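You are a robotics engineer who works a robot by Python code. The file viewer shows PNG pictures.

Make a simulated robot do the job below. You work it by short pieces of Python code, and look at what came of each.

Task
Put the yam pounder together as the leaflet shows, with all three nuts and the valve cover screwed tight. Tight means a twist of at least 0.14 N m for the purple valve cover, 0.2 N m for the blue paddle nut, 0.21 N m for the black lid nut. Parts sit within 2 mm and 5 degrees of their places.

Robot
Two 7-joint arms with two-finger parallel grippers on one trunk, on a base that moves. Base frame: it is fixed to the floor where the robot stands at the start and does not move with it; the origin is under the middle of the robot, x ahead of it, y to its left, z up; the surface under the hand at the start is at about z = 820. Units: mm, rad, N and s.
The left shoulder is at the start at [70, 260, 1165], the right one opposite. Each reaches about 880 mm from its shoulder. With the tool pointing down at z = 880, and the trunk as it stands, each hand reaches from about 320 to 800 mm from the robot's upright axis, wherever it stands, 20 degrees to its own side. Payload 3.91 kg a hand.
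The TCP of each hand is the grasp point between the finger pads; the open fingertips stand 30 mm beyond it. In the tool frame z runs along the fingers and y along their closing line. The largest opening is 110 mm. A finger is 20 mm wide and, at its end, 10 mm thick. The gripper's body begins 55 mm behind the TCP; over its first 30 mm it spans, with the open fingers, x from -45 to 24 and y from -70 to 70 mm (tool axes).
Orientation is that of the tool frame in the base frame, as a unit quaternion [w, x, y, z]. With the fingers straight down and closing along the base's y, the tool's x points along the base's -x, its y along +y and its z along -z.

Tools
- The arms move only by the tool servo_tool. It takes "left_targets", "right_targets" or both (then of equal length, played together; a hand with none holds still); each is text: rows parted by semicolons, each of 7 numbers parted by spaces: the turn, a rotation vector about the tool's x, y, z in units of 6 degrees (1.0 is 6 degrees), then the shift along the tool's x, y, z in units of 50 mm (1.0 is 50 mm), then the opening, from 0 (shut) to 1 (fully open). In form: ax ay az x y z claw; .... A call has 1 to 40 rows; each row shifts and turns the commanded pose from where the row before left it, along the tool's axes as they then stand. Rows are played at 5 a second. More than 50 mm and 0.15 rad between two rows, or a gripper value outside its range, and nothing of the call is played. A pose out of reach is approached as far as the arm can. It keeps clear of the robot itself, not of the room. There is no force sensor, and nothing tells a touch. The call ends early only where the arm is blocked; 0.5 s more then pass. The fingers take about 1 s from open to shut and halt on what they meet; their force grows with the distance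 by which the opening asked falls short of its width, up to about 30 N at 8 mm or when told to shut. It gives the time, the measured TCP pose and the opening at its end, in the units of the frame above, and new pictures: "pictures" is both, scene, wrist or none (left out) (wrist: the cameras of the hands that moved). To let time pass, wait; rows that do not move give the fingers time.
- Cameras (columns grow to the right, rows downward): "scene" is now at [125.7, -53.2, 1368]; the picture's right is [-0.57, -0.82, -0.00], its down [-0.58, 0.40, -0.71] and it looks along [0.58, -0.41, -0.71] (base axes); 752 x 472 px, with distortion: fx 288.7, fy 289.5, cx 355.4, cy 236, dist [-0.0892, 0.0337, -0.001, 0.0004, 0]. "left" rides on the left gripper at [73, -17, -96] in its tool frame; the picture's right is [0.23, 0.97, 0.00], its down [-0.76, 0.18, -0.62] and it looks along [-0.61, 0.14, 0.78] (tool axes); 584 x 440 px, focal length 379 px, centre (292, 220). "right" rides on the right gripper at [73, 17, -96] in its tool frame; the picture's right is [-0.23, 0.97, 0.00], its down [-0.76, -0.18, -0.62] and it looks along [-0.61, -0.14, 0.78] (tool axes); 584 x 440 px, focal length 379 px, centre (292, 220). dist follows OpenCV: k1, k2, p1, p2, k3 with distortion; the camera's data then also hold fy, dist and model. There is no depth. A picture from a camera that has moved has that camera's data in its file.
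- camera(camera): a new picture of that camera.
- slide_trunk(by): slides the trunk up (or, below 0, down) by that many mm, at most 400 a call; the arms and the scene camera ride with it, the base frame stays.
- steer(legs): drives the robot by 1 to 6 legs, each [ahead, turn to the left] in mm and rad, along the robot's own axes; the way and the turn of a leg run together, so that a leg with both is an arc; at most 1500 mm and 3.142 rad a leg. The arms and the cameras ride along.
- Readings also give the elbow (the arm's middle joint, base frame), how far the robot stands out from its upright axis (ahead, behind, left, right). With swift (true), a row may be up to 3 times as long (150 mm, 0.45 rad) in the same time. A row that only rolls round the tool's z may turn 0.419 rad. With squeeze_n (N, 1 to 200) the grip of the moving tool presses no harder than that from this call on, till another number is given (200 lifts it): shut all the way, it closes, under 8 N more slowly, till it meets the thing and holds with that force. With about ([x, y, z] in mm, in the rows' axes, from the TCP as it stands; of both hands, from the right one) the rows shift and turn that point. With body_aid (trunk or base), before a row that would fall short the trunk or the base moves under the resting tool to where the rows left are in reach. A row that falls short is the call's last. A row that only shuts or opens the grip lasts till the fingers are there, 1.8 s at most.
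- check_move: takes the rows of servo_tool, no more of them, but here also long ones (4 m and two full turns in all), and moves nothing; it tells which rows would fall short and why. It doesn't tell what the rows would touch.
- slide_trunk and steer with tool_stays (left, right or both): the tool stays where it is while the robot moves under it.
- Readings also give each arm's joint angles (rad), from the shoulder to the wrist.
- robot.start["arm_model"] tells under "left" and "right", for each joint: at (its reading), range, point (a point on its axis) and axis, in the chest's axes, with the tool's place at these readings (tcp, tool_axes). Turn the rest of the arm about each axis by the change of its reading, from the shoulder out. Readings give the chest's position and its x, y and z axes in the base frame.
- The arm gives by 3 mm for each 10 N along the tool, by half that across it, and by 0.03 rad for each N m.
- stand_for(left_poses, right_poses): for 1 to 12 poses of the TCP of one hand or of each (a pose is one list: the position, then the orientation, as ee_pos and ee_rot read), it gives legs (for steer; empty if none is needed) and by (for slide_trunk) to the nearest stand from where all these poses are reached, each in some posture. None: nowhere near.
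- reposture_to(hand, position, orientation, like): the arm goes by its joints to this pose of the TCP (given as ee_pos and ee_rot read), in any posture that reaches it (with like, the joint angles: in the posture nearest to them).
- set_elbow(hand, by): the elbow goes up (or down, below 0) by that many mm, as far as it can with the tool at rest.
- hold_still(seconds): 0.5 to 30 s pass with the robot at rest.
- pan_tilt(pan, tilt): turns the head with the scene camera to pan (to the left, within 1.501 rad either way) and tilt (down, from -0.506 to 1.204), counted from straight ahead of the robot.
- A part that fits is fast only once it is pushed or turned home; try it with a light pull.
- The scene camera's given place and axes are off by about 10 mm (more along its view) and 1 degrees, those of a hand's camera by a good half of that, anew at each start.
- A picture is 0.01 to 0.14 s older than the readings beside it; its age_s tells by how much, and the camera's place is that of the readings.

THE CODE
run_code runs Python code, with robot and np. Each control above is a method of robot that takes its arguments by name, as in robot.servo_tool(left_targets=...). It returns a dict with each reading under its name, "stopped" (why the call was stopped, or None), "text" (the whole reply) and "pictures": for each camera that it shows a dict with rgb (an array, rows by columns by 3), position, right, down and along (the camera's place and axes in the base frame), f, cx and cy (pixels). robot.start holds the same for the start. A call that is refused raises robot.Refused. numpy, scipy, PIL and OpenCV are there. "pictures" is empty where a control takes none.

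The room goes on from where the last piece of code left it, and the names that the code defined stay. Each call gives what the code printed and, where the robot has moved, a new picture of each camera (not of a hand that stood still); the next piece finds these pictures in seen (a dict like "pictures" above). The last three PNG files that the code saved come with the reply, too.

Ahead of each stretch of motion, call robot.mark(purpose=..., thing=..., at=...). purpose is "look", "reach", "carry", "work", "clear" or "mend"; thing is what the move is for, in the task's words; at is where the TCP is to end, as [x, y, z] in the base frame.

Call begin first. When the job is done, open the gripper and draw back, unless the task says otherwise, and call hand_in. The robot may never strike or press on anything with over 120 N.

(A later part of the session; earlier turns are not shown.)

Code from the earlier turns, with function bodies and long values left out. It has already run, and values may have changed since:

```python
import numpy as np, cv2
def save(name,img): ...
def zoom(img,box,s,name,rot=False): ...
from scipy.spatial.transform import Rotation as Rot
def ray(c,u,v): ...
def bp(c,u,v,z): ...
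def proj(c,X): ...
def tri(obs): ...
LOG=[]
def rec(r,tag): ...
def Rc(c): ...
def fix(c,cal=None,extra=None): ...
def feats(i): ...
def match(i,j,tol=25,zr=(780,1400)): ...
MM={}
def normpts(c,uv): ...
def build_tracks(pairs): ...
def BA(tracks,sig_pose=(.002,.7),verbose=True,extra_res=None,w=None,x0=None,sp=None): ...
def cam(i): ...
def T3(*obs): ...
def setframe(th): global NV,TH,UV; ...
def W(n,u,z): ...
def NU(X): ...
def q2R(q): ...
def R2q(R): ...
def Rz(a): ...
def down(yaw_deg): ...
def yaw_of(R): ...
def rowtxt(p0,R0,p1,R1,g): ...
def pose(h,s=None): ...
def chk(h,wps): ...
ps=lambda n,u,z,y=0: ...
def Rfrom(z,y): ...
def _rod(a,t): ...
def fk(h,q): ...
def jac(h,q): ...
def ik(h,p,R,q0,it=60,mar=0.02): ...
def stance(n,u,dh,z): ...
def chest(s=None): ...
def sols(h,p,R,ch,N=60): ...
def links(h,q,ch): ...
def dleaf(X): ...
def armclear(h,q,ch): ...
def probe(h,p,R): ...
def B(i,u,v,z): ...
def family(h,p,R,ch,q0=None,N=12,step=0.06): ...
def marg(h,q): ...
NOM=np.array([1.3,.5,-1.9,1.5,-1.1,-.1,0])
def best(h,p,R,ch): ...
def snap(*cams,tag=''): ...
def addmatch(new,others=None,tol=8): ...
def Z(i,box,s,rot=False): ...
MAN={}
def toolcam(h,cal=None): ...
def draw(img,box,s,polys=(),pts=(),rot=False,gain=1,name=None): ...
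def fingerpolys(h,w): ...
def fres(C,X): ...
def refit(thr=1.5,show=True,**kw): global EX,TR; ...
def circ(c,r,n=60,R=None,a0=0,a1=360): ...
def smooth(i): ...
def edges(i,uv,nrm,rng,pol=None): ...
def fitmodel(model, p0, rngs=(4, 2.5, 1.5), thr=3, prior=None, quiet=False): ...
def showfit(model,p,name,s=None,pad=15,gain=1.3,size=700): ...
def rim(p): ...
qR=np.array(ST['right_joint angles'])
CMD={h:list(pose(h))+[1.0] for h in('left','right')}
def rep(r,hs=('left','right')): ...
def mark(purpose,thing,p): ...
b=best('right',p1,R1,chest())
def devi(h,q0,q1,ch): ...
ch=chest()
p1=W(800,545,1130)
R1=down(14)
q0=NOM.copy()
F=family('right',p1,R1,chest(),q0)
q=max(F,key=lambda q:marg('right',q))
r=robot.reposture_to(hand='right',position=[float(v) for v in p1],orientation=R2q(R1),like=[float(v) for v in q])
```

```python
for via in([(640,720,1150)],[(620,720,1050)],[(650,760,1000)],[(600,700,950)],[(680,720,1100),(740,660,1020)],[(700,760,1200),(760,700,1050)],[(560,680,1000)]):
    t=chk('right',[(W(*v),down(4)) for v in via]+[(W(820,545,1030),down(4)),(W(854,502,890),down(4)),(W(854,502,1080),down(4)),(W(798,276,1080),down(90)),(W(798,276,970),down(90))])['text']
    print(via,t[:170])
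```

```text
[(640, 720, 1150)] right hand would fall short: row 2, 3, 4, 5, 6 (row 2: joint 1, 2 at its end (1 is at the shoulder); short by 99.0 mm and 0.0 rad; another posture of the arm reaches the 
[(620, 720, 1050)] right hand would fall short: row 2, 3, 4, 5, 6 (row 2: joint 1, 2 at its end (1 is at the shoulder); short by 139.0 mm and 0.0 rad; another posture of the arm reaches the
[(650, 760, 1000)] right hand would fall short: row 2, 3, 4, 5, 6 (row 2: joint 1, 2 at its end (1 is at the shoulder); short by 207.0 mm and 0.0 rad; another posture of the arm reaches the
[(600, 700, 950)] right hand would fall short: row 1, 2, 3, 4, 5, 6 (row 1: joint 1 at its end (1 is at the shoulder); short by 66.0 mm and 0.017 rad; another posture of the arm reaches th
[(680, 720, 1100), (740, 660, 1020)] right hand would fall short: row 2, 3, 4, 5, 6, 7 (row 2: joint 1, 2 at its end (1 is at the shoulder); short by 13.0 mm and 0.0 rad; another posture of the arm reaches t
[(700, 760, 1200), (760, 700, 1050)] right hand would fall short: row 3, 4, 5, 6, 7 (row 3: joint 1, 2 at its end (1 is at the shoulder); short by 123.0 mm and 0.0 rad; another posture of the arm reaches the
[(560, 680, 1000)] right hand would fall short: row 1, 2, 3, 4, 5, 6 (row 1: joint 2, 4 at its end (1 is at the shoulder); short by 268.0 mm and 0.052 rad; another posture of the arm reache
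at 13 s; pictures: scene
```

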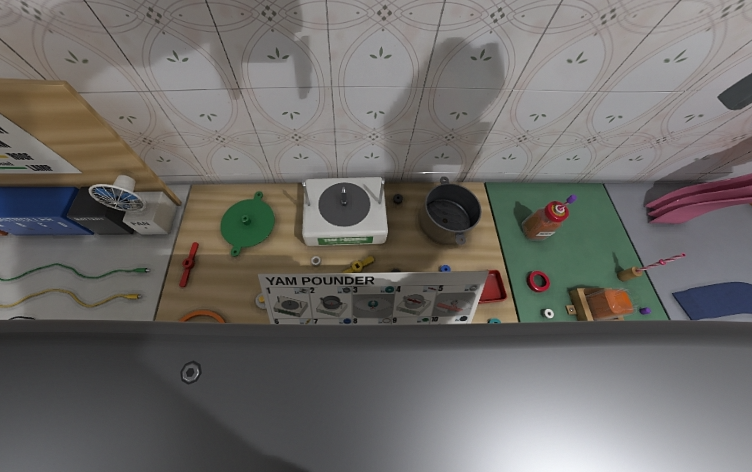

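```python
HANDPTS=np.array([[x,y,z] for x in(-45,24) for y in(-70,70) for z in(-55,-110)]+[[x,y,30] for x in(-10,10) for y in(-65,65)]+[[x,y,z] for x in(60,110) for y in(-40,40) for z in(-80,-130)],float)
def pathinfo(h,q0,q1,ch):
    tl=[];dl=[];nn=[];zz=[]
    for t in np.linspace(0,1,21):
        q=q0+(q1-q0)*t; p,R,_,_=fk(h,q); p=ch[1]@p+ch[0]; R=ch[1]@R; H=p+HANDPTS@R.T
        tl.append(np.degrees(np.arccos(np.clip(-R[2,2],-1,1)))); dl.append(min(dleaf(H).min(),armclear(h,q,ch)-45)); nn.append((H@NV).max()); zz.append(H[:,2].min())
    return 'tilt %.0f leaf %.0f nmax %.0f zmin %.0f'%(max(tl),min(dl),max(nn),min(zz)),[float(v) for v in devi(h,q0,q1,ch)]
CAND=[]
for p,y in(((800,545,1130),14),((800,600,1200),14),((760,680,1200),14),((700,720,1150),10),((660,760,1100),10),((640,800,1080),10),((640,720,1080),10),((720,680,1080),10),((780,600,1050),10)):
    q0=NOM.copy();q0[6]=2.5
    F=family('right',W(*p),down(y),ch,q0); F=sorted(F,key=lambda q:q[0]); F=[q for q in F if marg('right',q)>.15]
    print(p,y)
    for q in (F[0],F[len(F)//2],F[-1]): print('   ',q,round(marg('right',q),2),pathinfo('right',qR,q,ch))
```

```text
(800, 545, 1130) 14
    [ 1.76  0.61 -1.91  1.97 -1.3   0.06  2.65] 0.17 ('tilt 35 leaf 138 nmax 861 zmin 1068', [158.0, 10.0, 153.0])
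    [ 1.91  0.55 -2.15  1.98 -1.09  0.11  2.68] 0.37 ('tilt 40 leaf 131 nmax 861 zmin 1066', [149.0, 11.0, 147.0])
    [ 2.03  0.46 -2.38  2.   -0.87  0.15  2.73] 0.18 ('tilt 46 leaf 115 nmax 861 zmin 1062', [139.0, 14.0, 143.0])
(800, 600, 1200) 14
    [ 2.01  0.72 -2.03  1.99 -1.29  0.23  2.54] 0.18 ('tilt 38 leaf 160 nmax 861 zmin 1117', [148.0, 25.0, 178.0])
    [ 2.13  0.66 -2.24  2.01 -1.12  0.27  2.57] 0.33 ('tilt 42 leaf 153 nmax 861 zmin 1114', [142.0, 27.0, 170.0])
    [ 2.21  0.6  -2.4   2.02 -0.97  0.29  2.59] 0.17 ('tilt 45 leaf 140 nmax 861 zmin 1111', [136.0, 29.0, 164.0])
(760, 680, 1200) 14
    [ 2.12  0.94 -2.15  2.09 -1.31  0.21  2.39] 0.16 ('tilt 34 leaf 138 nmax 821 zmin 1119', [140.0, 26.0, 183.0])
    [ 2.2   0.9  -2.28  2.09 -1.22  0.23  2.4 ] 0.25 ('tilt 36 leaf 134 nmax 821 zmin 1115', [136.0, 28.0, 176.0])
    [ 2.27  0.86 -2.41  2.1  -1.12  0.24  2.41] 0.16 ('tilt 39 leaf 131 nmax 821 zmin 1111', [133.0, 31.0, 166.0])
(700, 720, 1150) 10
    [ 2.06  1.14 -2.2   2.23 -1.31  0.05  2.41] 0.15 ('tilt 27 leaf 109 nmax 757 zmin 1091', [130.0, 11.0, 176.0])
    [ 2.12  1.12 -2.29  2.23 -1.27  0.06  2.41] 0.2 ('tilt 28 leaf 104 nmax 757 zmin 1088', [129.0, 13.0, 170.0])
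    [ 2.18  1.09 -2.37  2.23 -1.21  0.06  2.41] 0.19 ('tilt 30 leaf 99 nmax 757 zmin 1085', [128.0, 15.0, 163.0])
(660, 760, 1100) 10
    [ 1.92  1.32 -2.16  2.23 -1.31 -0.09  2.25] 0.15 ('tilt 20 leaf 137 nmax 717 zmin 1060', [130.0, 2.0, 207.0])
    [ 2.02  1.3  -2.3   2.23 -1.26 -0.09  2.25] 0.2 ('tilt 22 leaf 129 nmax 717 zmin 1056', [128.0, 3.0, 199.0])
    [ 2.08  1.28 -2.39  2.23 -1.23 -0.08  2.25] 0.17 ('tilt 23 leaf 123 nmax 717 zmin 1053', [128.0, 5.0, 193.0])
(640, 800, 1080) 10
    [ 1.85  1.45 -2.13  2.15 -1.31 -0.13  2.06] 0.15 ('tilt 17 leaf 180 nmax 710 zmin 1047', [130.0, 0.0, 248.0])
    [ 1.97  1.43 -2.27  2.16 -1.29 -0.12  2.06] 0.18 ('tilt 18 leaf 174 nmax 710 zmin 1044', [131.0, 0.0, 243.0])
    [ 2.08  1.42 -2.41  2.16 -1.25 -0.12  2.07] 0.16 ('tilt 20 leaf 166 nmax 710 zmin 1041', [130.0, 1.0, 236.0])
(640, 720, 1080) 10
    [ 1.73  1.27 -2.05  2.35 -1.3  -0.19  2.42] 0.16 ('tilt 17 leaf 104 nmax 710 zmin 1045', [130.0, 0.0, 171.0])
    [ 1.86  1.24 -2.23  2.35 -1.23 -0.19  2.42] 0.17 ('tilt 20 leaf 95 nmax 710 zmin 1041', [128.0, 2.0, 163.0])
    [ 1.99  1.2  -2.41  2.35 -1.14 -0.2   2.42] 0.16 ('tilt 23 leaf 83 nmax 710 zmin 1036', [126.0, 3.0, 152.0])
(720, 680, 1080) 10
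    [ 1.65  1.04 -1.93  2.14 -1.3  -0.12  2.46] 0.16 ('tilt 23 leaf 105 nmax 777 zmin 1039', [142.0, 2.0, 163.0])
    [ 1.8   1.   -2.16  2.15 -1.17 -0.1   2.47] 0.29 ('tilt 26 leaf 96 nmax 777 zmin 1034', [138.0, 4.0, 150.0])
    [ 1.93  0.93 -2.37  2.15 -1.03 -0.09  2.49] 0.19 ('tilt 31 leaf 84 nmax 777 zmin 1027', [132.0, 7.0, 134.0])
(780, 600, 1050) 10
    [ 1.52  0.76 -1.83  1.93 -1.31 -0.14  2.54] 0.16 ('tilt 27 leaf 75 nmax 837 zmin 1007', [162.0, 2.0, 161.0])
    [ 1.7   0.7  -2.13  1.95 -1.09 -0.08  2.58] 0.37 ('tilt 33 leaf 70 nmax 837 zmin 1001', [152.0, 4.0, 145.0])
    [ 1.85  0.6  -2.42  1.97 -0.86 -0.03  2.63] 0.15 ('tilt 39 leaf 61 nmax 837 zmin 993', [140.0, 8.0, 128.0])
at 13 s; pictures: none, as the robot has not moved
```

```python
done=False
for p,y in(((780,600,1100),10),((760,660,1150),10),((720,680,1100),10),((700,720,1150),10),((660,760,1100),10),((640,800,1080),10)):
    p1=W(*p);R1=down(y); q0=NOM.copy();q0[6]=2.5
    F=family('right',p1,R1,ch,q0); F=sorted(F,key=lambda q:q[0]); F=[q for q in F if marg('right',q)>.15]
    for q in (F[len(F)//2],F[0]):
        try:
            mark('reach','bowl',p1)
            r=robot.reposture_to(hand='right',position=[float(v) for v in p1],orientation=R2q(R1),like=[float(v) for v in q]); done=True; break
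        except robot.Refused as e: print(p,q,e)
    if done: break
if done:
    ST=r; CMD['right']=[p1,R1,1.0]; print(p,q); rep(r); print(snap('right','scene',tag='above bowl'))
```

```text
(780, 600, 1100) [ 1.85  0.7  -2.17  2.02 -1.11  0.01  2.63]
left nuz [ 780.11  320.45 1489.  ] yaw -1.10 w 110.1 | err nuz [-0.19  0.07  0.  ] rot(mrad) [0. 0. 0.] | q [ 2.71 -0.16 -2.24  1.43 -0.78  1.23 -3.  ] elb [ 570.  119. 1732.]
right nuz [ 780.57  600.69 1100.2 ] yaw 10.01 w 110.1 | err nuz [0.57 0.69 0.2 ] rot(mrad) [-1.9  0.5  0.2] | q [ 1.82  0.72 -2.13  2.02 -1.14  0.01  2.63] elb [ 681.  791. 1469.]
clock 17.1 chest z 1404.9 stopped None
[10, 11]
at 17 s; pictures: scene, right
```

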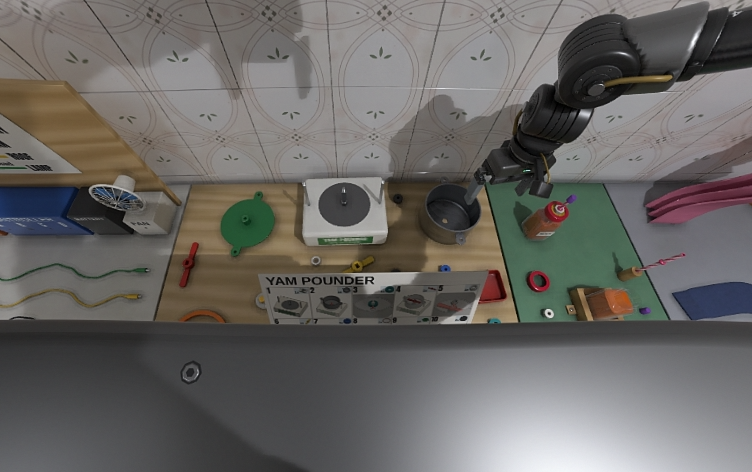

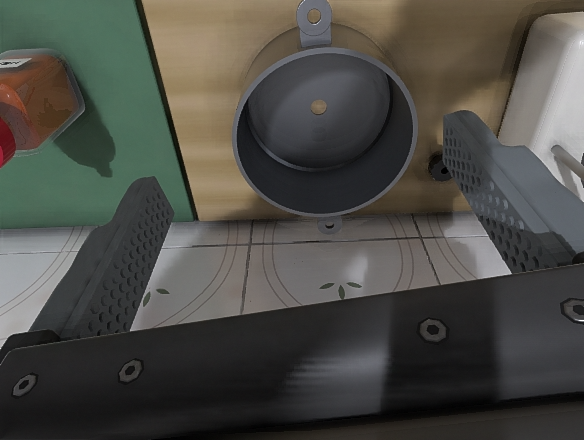

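```python
addmatch([10,11],others=[0,1,3,5,6,7,8,9,10]); print({k:len(v) for k,v in MM.items() if k[1]>=10})
MM[7,11]=[]
z10=Z(10,(220,0,460,245),5)
zoom(LOG[10]['rgb'],(220,0,460,245),5,'a.png')
for k in('earfar','earnear','bowlhole','nut1','studRbase'):
    X,e=T3(*MAN[k]); print(k,proj(cam(10),X))
```

```text
{(0, 10): 3, (1, 10): 1, (3, 10): 0, (5, 10): 7, (6, 10): 0, (7, 10): 3, (8, 10): 0, (9, 10): 9, (0, 11): 43, (1, 11): 34, (3, 11): 81, (5, 11): 112, (6, 11): 58, (7, 11): 0, (8, 11): 32, (9, 11): 15, (10, 11): 2}
earfar [[329.09 225.53]]
earnear [[312.91  17.66]]
bowlhole [[317.72 108.05]]
nut1 [[443.64 170.93]]
studRbase [[554.3 148.4]]
at 17 s; pictures: a.png
```

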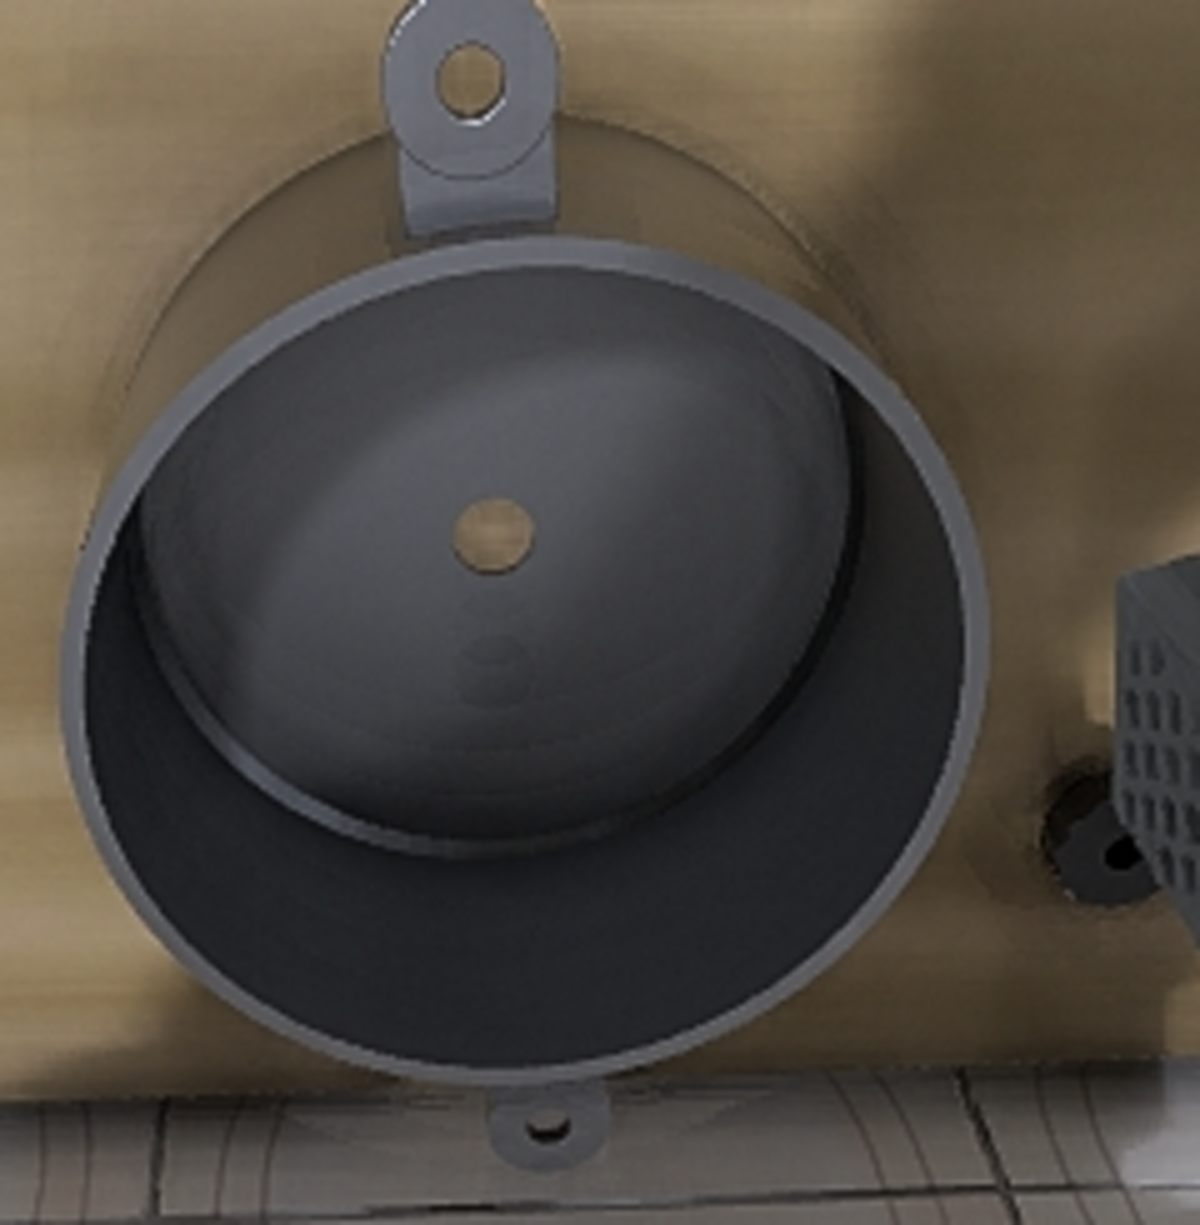

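```python
for k in list(MM):
    if k[1]==11: MM[k]=[]   # same place as picture 7
MAN['earfar'].append(z10(548,1128)); MAN['earnear'].append(z10(470,82)); MAN['bowlhole'].append(z10(494,536)); MAN['nut1'].append(z10(1122,853))
refit()
def dirn(y): return np.cos(np.radians(y))*NV-np.sin(np.radians(y))*UV
def bowlm(p):
    n,u,zr,ri,ro,y,ze,Le,re=p; out=[]
    for i in(7,9,10):
        c=cam(i)
        out.append((i,c,circ(W(n,u,zr),ri,90),[1/3]*3))
        out.append((i,c,circ(W(n,u,ze)+Le*dirn(y),re,20,a0=-100,a1=100),None))
        out.append((i,c,circ(W(n,u,ze)-Le*dirn(y),re,20,a0=80,a1=280),None))
    out.append((10,cam(10),circ(W(n,u,zr),ro,60,a0=30,a1=330),None))
    return out
p=fitmodel(bowlm,[859.5,579.2,903,74.7,78.7,3.86,895,98.5,13],rngs=(2.5,1.5,1.5)); showfit(bowlm,p,'a.png'); BOWL=p
def hole(p): return [(i,cam(i),circ(W(p[0],p[1],p[2]),p[3],40),None) for i in(10,5,9)]
p=fitmodel(hole,[859.5,579.2,821,8],rngs=(2.5,1.5,1.5)); showfit(hole,p,'b.png',size=400)
def hole(p): return [(i,cam(i),circ(W(p[0],p[1],BOWL[6]),p[2],40),None) for i in(10,)]
p=fitmodel(hole,[761,585.5,5],rngs=(2.5,1.5,1.5))
```

```text
tracks 1248 median px 0.148 inl 0.98
scene [-0.83  0.62 -0.13] [-2.78  5.37  6.41]  sd [0.1  0.08 0.09] [0.68 0.86 0.71]
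left [ 0.06  0.08 -0.34] [-1.5   2.04  4.65]  sd [0.13 0.1  0.08] [0.34 0.37 0.42]
right [-0.53  0.21  0.15] [-2.41 -1.64 -2.06]  sd [0.11 0.1  0.08] [0.33 0.36 0.45]
fingers [ 0.14 -0.99 -0.31  2.25  0.7  -1.46 -1.18 -0.08  0.06 -0.46  0.99  0.66 -0.02 -0.78 -0.32  1.12]
studLtop [873.9  178.63 999.07] 0.56
studLbase [872.48 179.27 900.61] 0.8
studRtop [ 875.64  374.03 1000.64] 0.65
studRbase [876.11 374.88 897.64] 0.34
shafttop [874.68 276.55 970.68] 0.45
nut1 [934.32 440.51 835.23] 0.25
earfar [959.19 572.18 891.54] 0.14
earnear [761.15 584.91 895.02] 0.53
bowlhole [859.48 578.43 820.75] 0.5
spacer [734.9  196.08 830.29] 0.44
fit [858.82 578.59 903.49  74.65  78.74   3.67 892.72  99.    12.81] n 435 med 0.15 sd [0.13 0.03 0.25 0.06 0.07 0.05 0.29 0.2  0.1 ]
fit [859.12 578.46 820.32   7.67] n 120 med 0.15 sd [0.18 0.07 0.39 0.05]
fit [761.27 584.64   5.15] n 40 med 0.08 sd [0.05 0.05 0.04]
at 17 s; pictures: a.png, b.png
```

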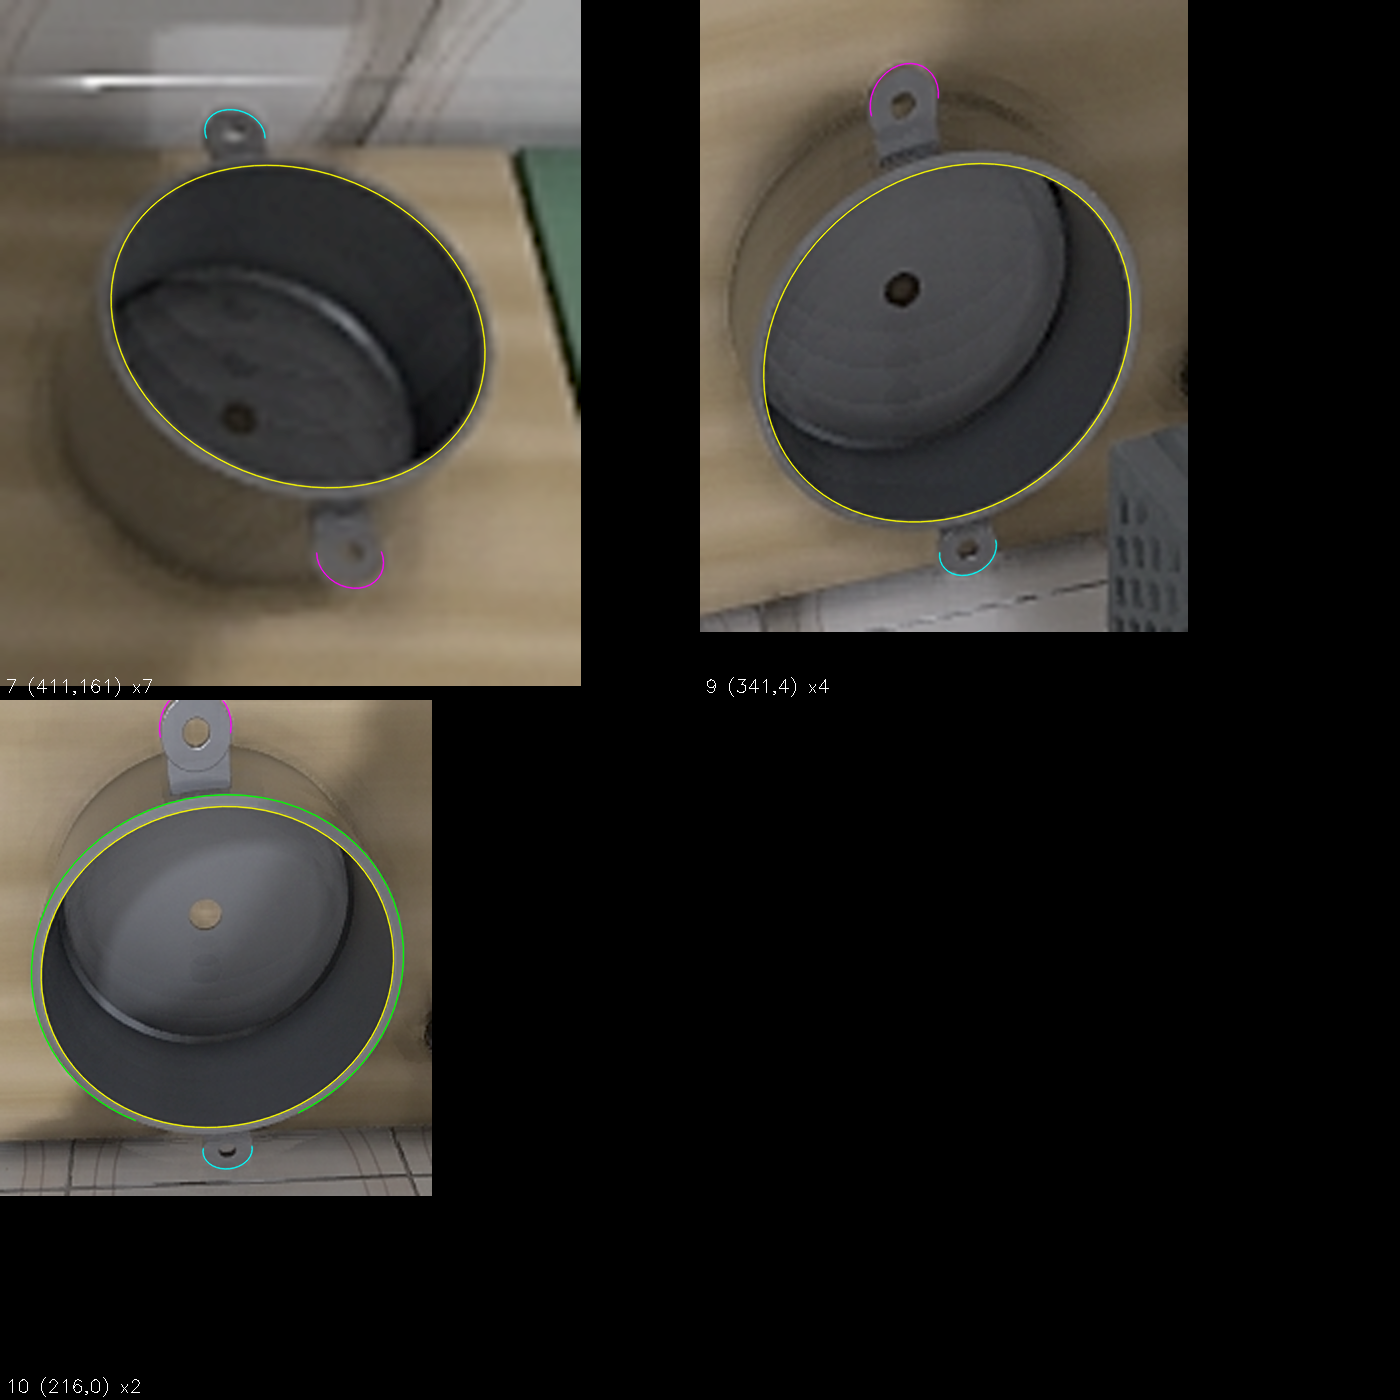

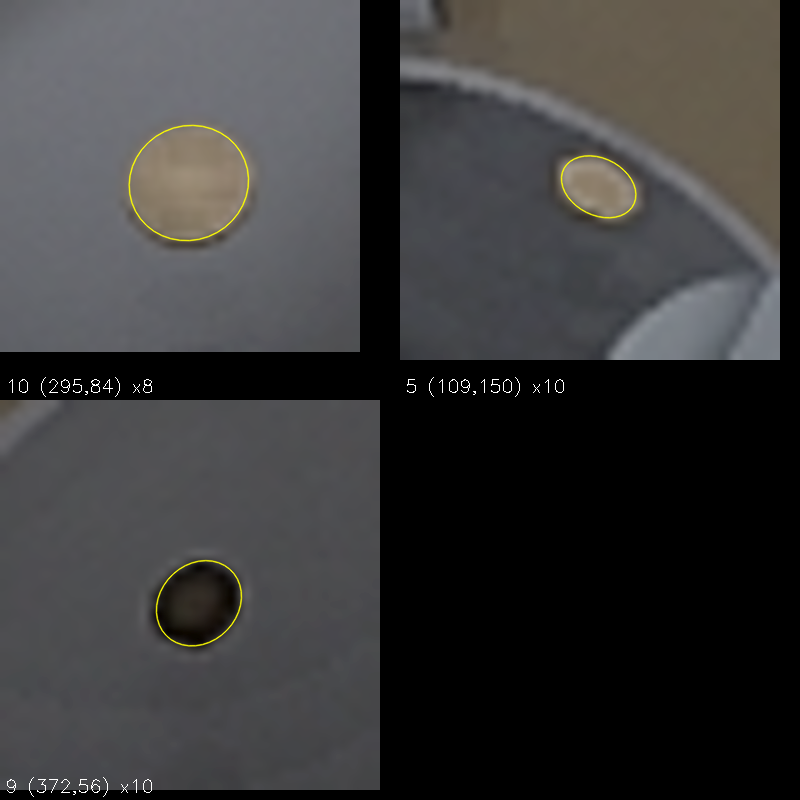

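```python
def plan(h,wps):
    p,R,g=CMD[h]; out=[]
    for w in wps:
        p1=p if w[0] is None else np.array(w[0],float); R1=R if w[1] is None else w[1]; g1=g if len(w)<3 or w[2] is None else w[2]
        v=w[3] if len(w)>3 and w[3] else 200; wmax=w[4] if len(w)>4 else None
        rv=Rot.from_matrix(R.T@R1).as_rotvec(); d=np.linalg.norm(p1-p)
        if wmax is None: wmax=0.40 if (d<1e-6 and np.hypot(rv[0],rv[1])<1e-6) else 0.145
        n=max(1,int(np.ceil(max(d/min(v*.2,48),np.linalg.norm(rv)/wmax)-1e-6)))
        for k in range(1,n+1): out.append((p+(p1-p)*k/n,R@Rot.from_rotvec(rv*k/n).as_matrix(),g+(g1-g)*k/n))
        p,R,g=p1,R1,g1
    return out
def texts(pl,start):
    out={}
    for h,seq in pl.items():
        p,R,g=start[h]; rows=[]
        for p1,R1,g1 in seq: rows.append(rowtxt(p,R,p1,R1,min(1,max(0,g1)))); p,R=p1,R1
        out[h+'_targets']=';'.join(rows)
    return out
def mkplan(left,right,delay=None):
    pl={h:plan(h,w) for h,w in(('left',left),('right',right)) if w}
    for h,k in (delay or {}).items(): pl[h]=[tuple(CMD[h])]*k+pl[h]
    n=max(len(s) for s in pl.values())
    for h in pl: pl[h]+=[pl[h][-1]]*(n-len(pl[h]))
    return pl,n
def check(left=None,right=None):
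    st={h:CMD[h] for h in('left','right')}; pl={}
    for h,w in(('left',left),('right',right)):
        if w:
            p,R,g=CMD[h]; seq=[]
            for x in w:
                p=p if x[0] is None else np.array(x[0],float); R=R if x[1] is None else x[1]; seq.append((p,R,g))
            pl[h]=seq
    n=max(len(s) for s in pl.values())
    for h in pl: pl[h]+=[pl[h][-1]]*(n-len(pl[h]))
    return robot.check_move(**texts(pl,st))['text']
HIST=[]
def go(left=None,right=None,delay=None,quiet=False,**kw):
    global ST
    pl,n=mkplan(left,right,delay)
    for a in range(0,n,40):
        part={h:s[a:a+40] for h,s in pl.items()}
        r=robot.servo_tool(**texts(part,CMD),**kw); ST=r
        for h in part: CMD[h]=list(part[h][-1])
        HIST.append((r,{h:list(CMD[h]) for h in CMD}))
        if r['stopped'] or 'short' in r['text']:
            print('!!',r['text']); break
    if not quiet: rep(r,list(pl))
    return r
def tilt(R,axis,deg): return Rot.from_rotvec(np.array(axis)*np.radians(deg)).as_matrix()@R
def camat(h,p,R):
    c=toolcam(h); d=dict(c); d['position']=p+R@c['position']
    for k in('right','down','along'): d[k]=R@c[k]
    return d
pW=W(860,70,1140); RW=tilt(down(-90),NV,-10); print(RW[:,2]@UV)
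print(proj(camat('left',pW,RW),np.array([W(874,179,1000),W(875,276,971),W(876,374,1000),W(874,179,900),W(874,276,900)])))
yb=BOWL[5]; cb=W(BOWL[0],BOWL[1],0); pG=cb+76.7*dirn(yb+90)+[0,0,888.5]
Lw=[(W(800,240,1390),down(90)),(W(825,150,1275),down(180)),(pW,RW)]
Rw=[(pG+[0,0,75],down(yb),0.36,120)]
print(NU(pG)); print(check(Lw,Rw))
```

```text
0.17364817766693033
[[287.04 174.35]
 [268.52 225.44]
 [251.69 298.37]
 [292.49 104.05]
 [272.92 178.02]]
[853.91 502.04 888.5 ]
every row is in reach
at 17 s; pictures: scene
```

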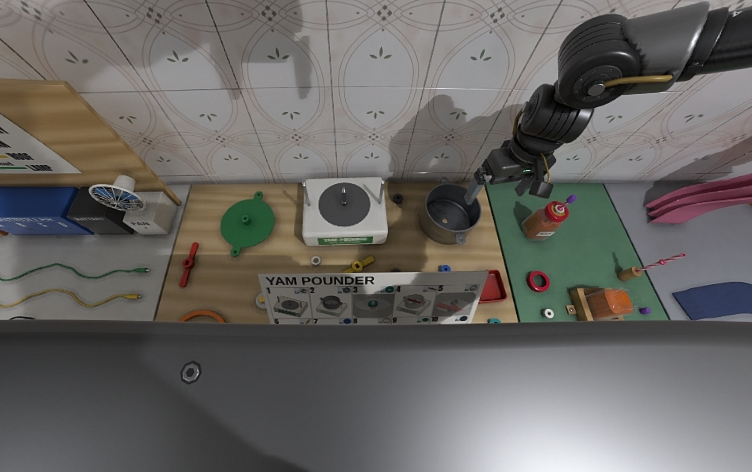

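```python
RW=tilt(down(-90),NV,-15)
Lw=[(W(800,240,1390),down(90)),(W(825,150,1275),down(180)),(pW,RW)]
mark('reach','bowl',pG+[0,0,75])
r=go(left=Lw,right=Rw,delay={'right':24})
print(snap('left','right','scene',tag='pregrasp bowl'))
```

```text
left nuz [ 862.35   69.5  1139.9 ] yaw -89.80 w 110.1 | err nuz [ 2.35 -0.5  -0.1 ] rot(mrad) [-3.1  0.2  3.5] | q [ 1.77  0.68 -1.94  1.77 -1.06  0.22  1.14] elb [ 712. -175. 1456.]
right nuz [852.7  500.91 963.2 ] yaw 3.67 w 39.8 | err nuz [-1.21 -1.13 -0.3 ] rot(mrad) [4.3 1.1 0. ] | q [ 1.46  0.36 -2.07  1.48 -1.02 -0.05  2.61] elb [ 744.  669. 1355.]
clock 24.2 chest z 1406.3 stopped None
[12, 13, 14]
at 24 s; pictures: scene, right, left
```

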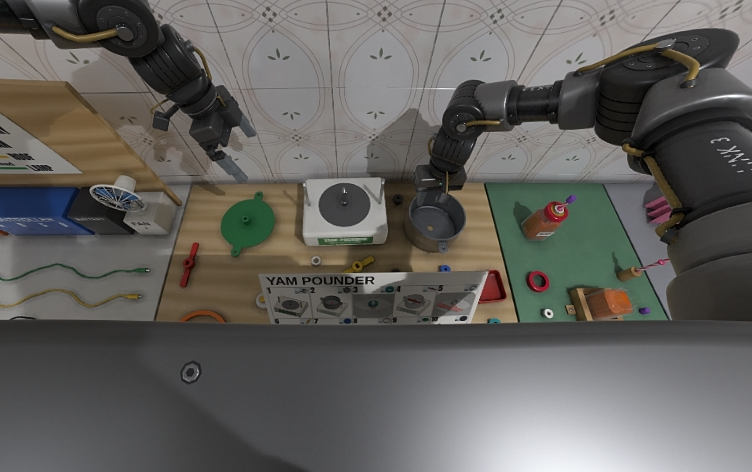

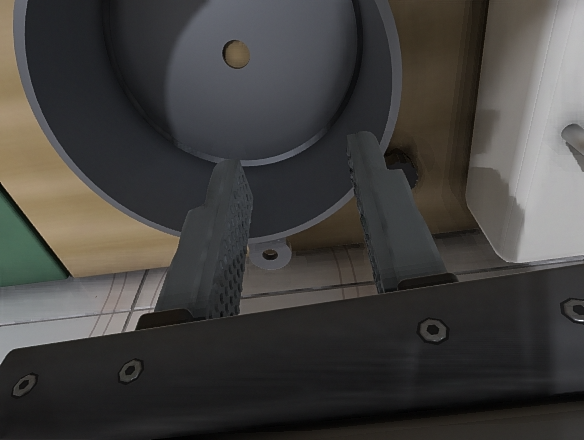

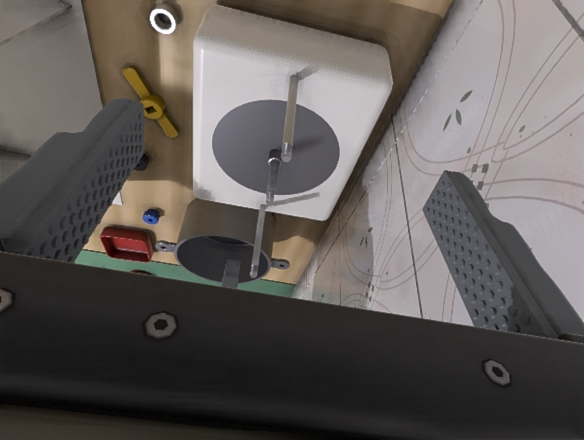

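```python
print(r['text'])
a=cv2.resize(LOG[11]['rgb'][160:320,170:540],None,fx=4,fy=4,interpolation=cv2.INTER_CUBIC); b=cv2.resize(LOG[14]['rgb'][160:320,170:540],None,fx=4,fy=4,interpolation=cv2.INTER_CUBIC)
save('a.png',np.vstack([a,b]))
print(B(13,236.5,54,820.5),B(13,270,255,893),B(12,163,246,893),B(12,282,264,893))
h0=B(13,236.5,54,820.5)
def bowlm2(p):
    n,u,zr,y=p; ri,ro,ze,Le,re=74.65,78.74,zr-10.8,98.6,12.8; out=[]
    c=cam(13)
    out.append((13,c,circ(W(n,u,zr),ri,50,a0=15,a1=110),[1/3]*3))
    out.append((13,c,circ(W(n,u,zr),ri,20,a0=-110,a1=-65),[1/3]*3))
    out.append((13,c,circ(W(n,u,zr),ri,10,a0=-30,a1=-5),[1/3]*3))
    out.append((13,c,circ(W(n,u,zr-83.2),7.7,30),None))
    out.append((13,c,circ(W(n,u,ze)+Le*dirn(y),re,20,a0=-90,a1=90),None))
    c=cam(12)
    out.append((12,c,circ(W(n,u,zr),ri,60,a0=150,a1=390),[1/3]*3))
    out.append((12,c,circ(W(n,u,ze)+Le*dirn(y),re,20,a0=-100,a1=100),None))
    out.append((12,c,circ(W(n,u,ze)-Le*dirn(y),re,20,a0=80,a1=280),None))
    c=cam(14)
    out.append((14,c,circ(W(n,u,zr),ri,60,a0=60,a1=300),[1/3]*3))
    out.append((14,c,circ(W(n,u,ze)-Le*dirn(y),re,20,a0=80,a1=280),None))
    return out
e=B(13,270,255,893); y0=np.degrees(np.arctan2(-(e[1]-h0[1]),e[0]-h0[0]))
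p=fitmodel(bowlm2,[h0[0],h0[1],903.5,y0],rngs=(4,2.5,1.5)); showfit(bowlm2,p,'b.png')
```

```text
clock: 24.2
left_ee_pos: [786.6, -360.2, 1139.9]
left_ee_rot: [0.076, 0.811, 0.57, -0.108]
left_width: 110.1
left_joint angles: [1.77, 0.682, -1.941, 1.775, -1.059, 0.218, 1.14]
left_elbow: [728.8, -79.1, 1455.9]
right_ee_pos: [630.0, -762.3, 963.2]
right_ee_rot: [0.001, 0.142, 0.99, 0.002]
right_width: 39.8
right_joint angles: [1.464, 0.361, -2.073, 1.477, -1.019, -0.051, 2.613]
right_elbow: [470.6, -883.5, 1354.8]
left joints allow a turn about the tool's z of: [4.189, -1.92]
right joints allow a turn about the tool's z of: [0.524, -5.76]
trunk travel left (down, up): [-915.0, 25.0]
robot x, y, heading: [202.7, -387.8, -0.371]
stands out: [603.0, 284.0, 555.0, 449.0]
chest position: [202.6, -385.9, 1406.3]
chest axes: [[0.9327, -0.3606, 0.0004], [0.3606, 0.9327, -0.0003], [-0.0002, 0.0005, 1.0]]
head pan, tilt: [0.002, 1.098]
[836.95 531.5  820.5 ] [935.9  528.44 893.  ] [736.71 537.24 893.  ] [933.18 529.36 893.  ]
fit [837.03 533.09 903.51   1.04] n 242 med 0.18 sd [0.05 0.02 0.04 0.11]
at 24 s; pictures: a.png, b.png
```

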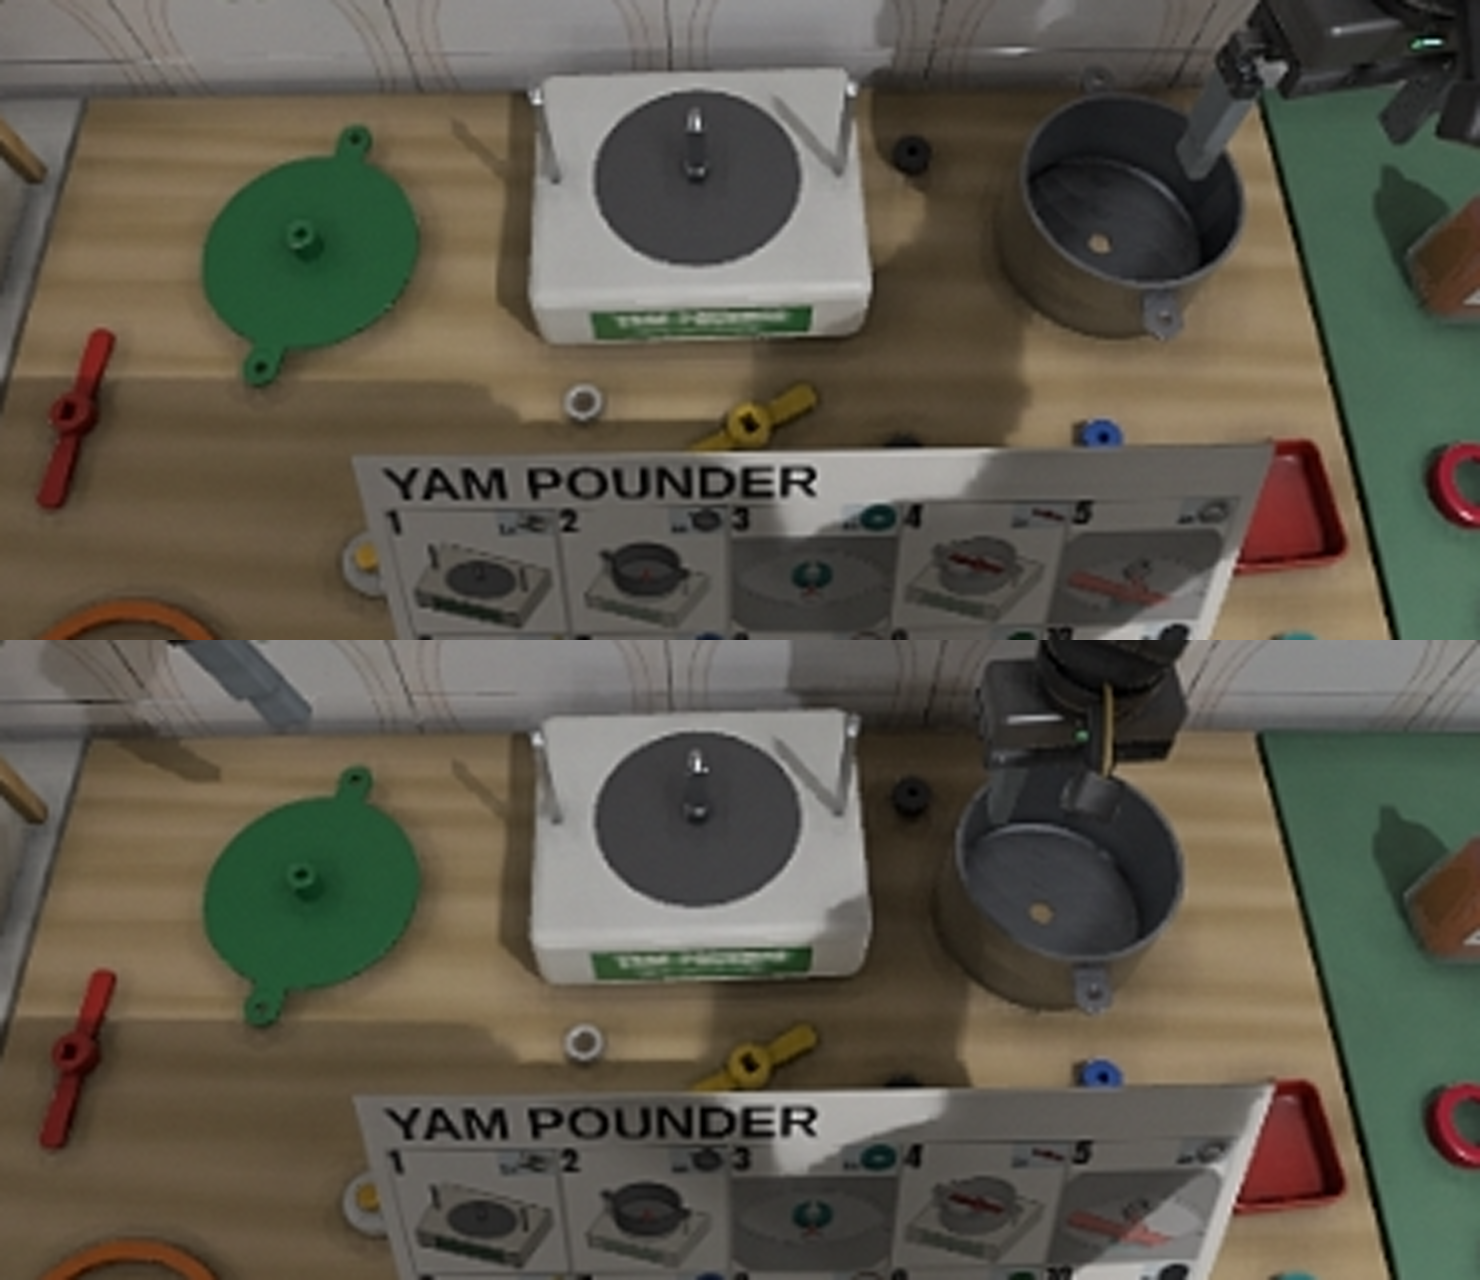

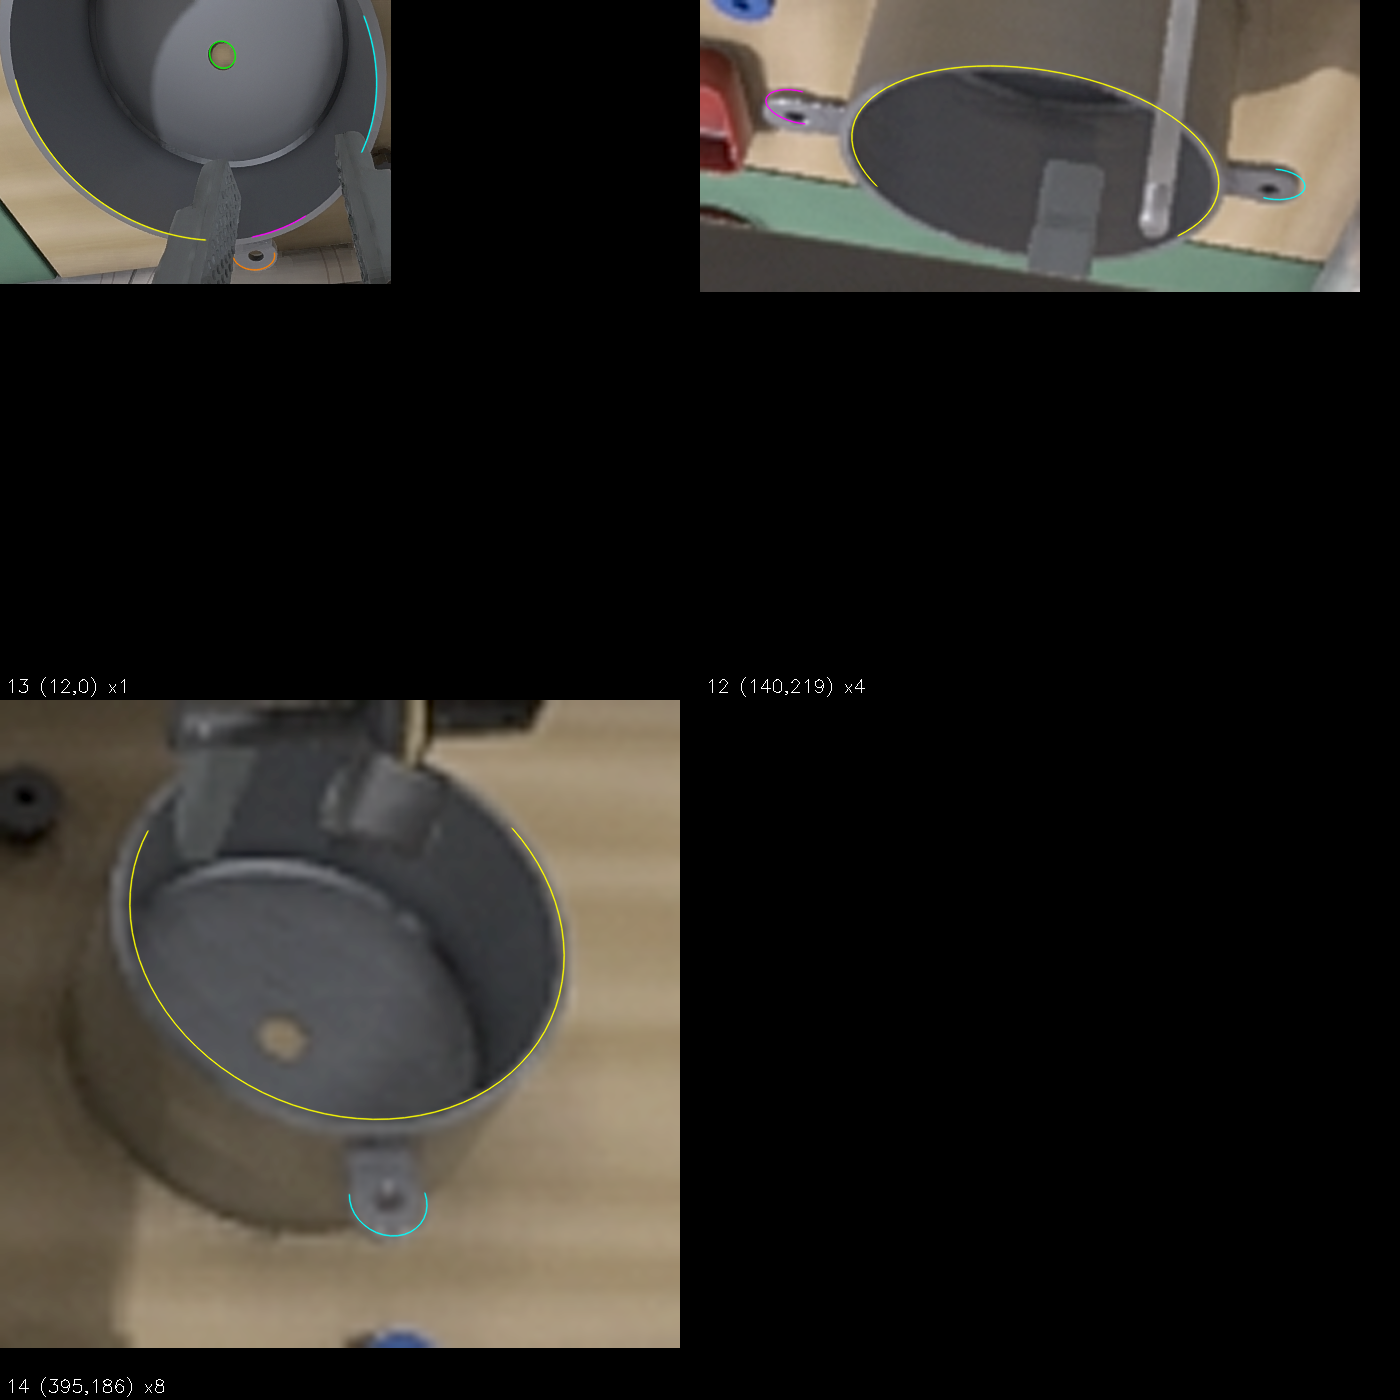

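```python
zoom(LOG[12]['rgb'],(205,60,350,290),6,'a.png'); z12=Z(12,(205,60,350,290),6)
zoom(LOG[12]['rgb'],(100,0,210,270),5,'b.png'); y12=Z(12,(100,0,210,270),5)
zoom(LOG[13]['rgb'],(180,20,584,290),3.5,'c.png'); z13=Z(13,(180,20,584,290),3.5)
for k in('studLtop','studLbase','studRtop','studRbase','shafttop','spacer'):
    X,e=T3(*MAN[k]); print(k,(proj(cam(12),X)-[205,60]+.5)*6-.5)
```

```text
studLtop [[515.38 558.1 ]]
studLbase [[547.83 110.33]]
studRtop [[ 298.27 1276.64]]
studRbase [[356.58 869.68]]
shafttop [[401.01 854.75]]
spacer [[-243.16 -239.47]]
at 24 s; pictures: a.png, b.png, c.png
```

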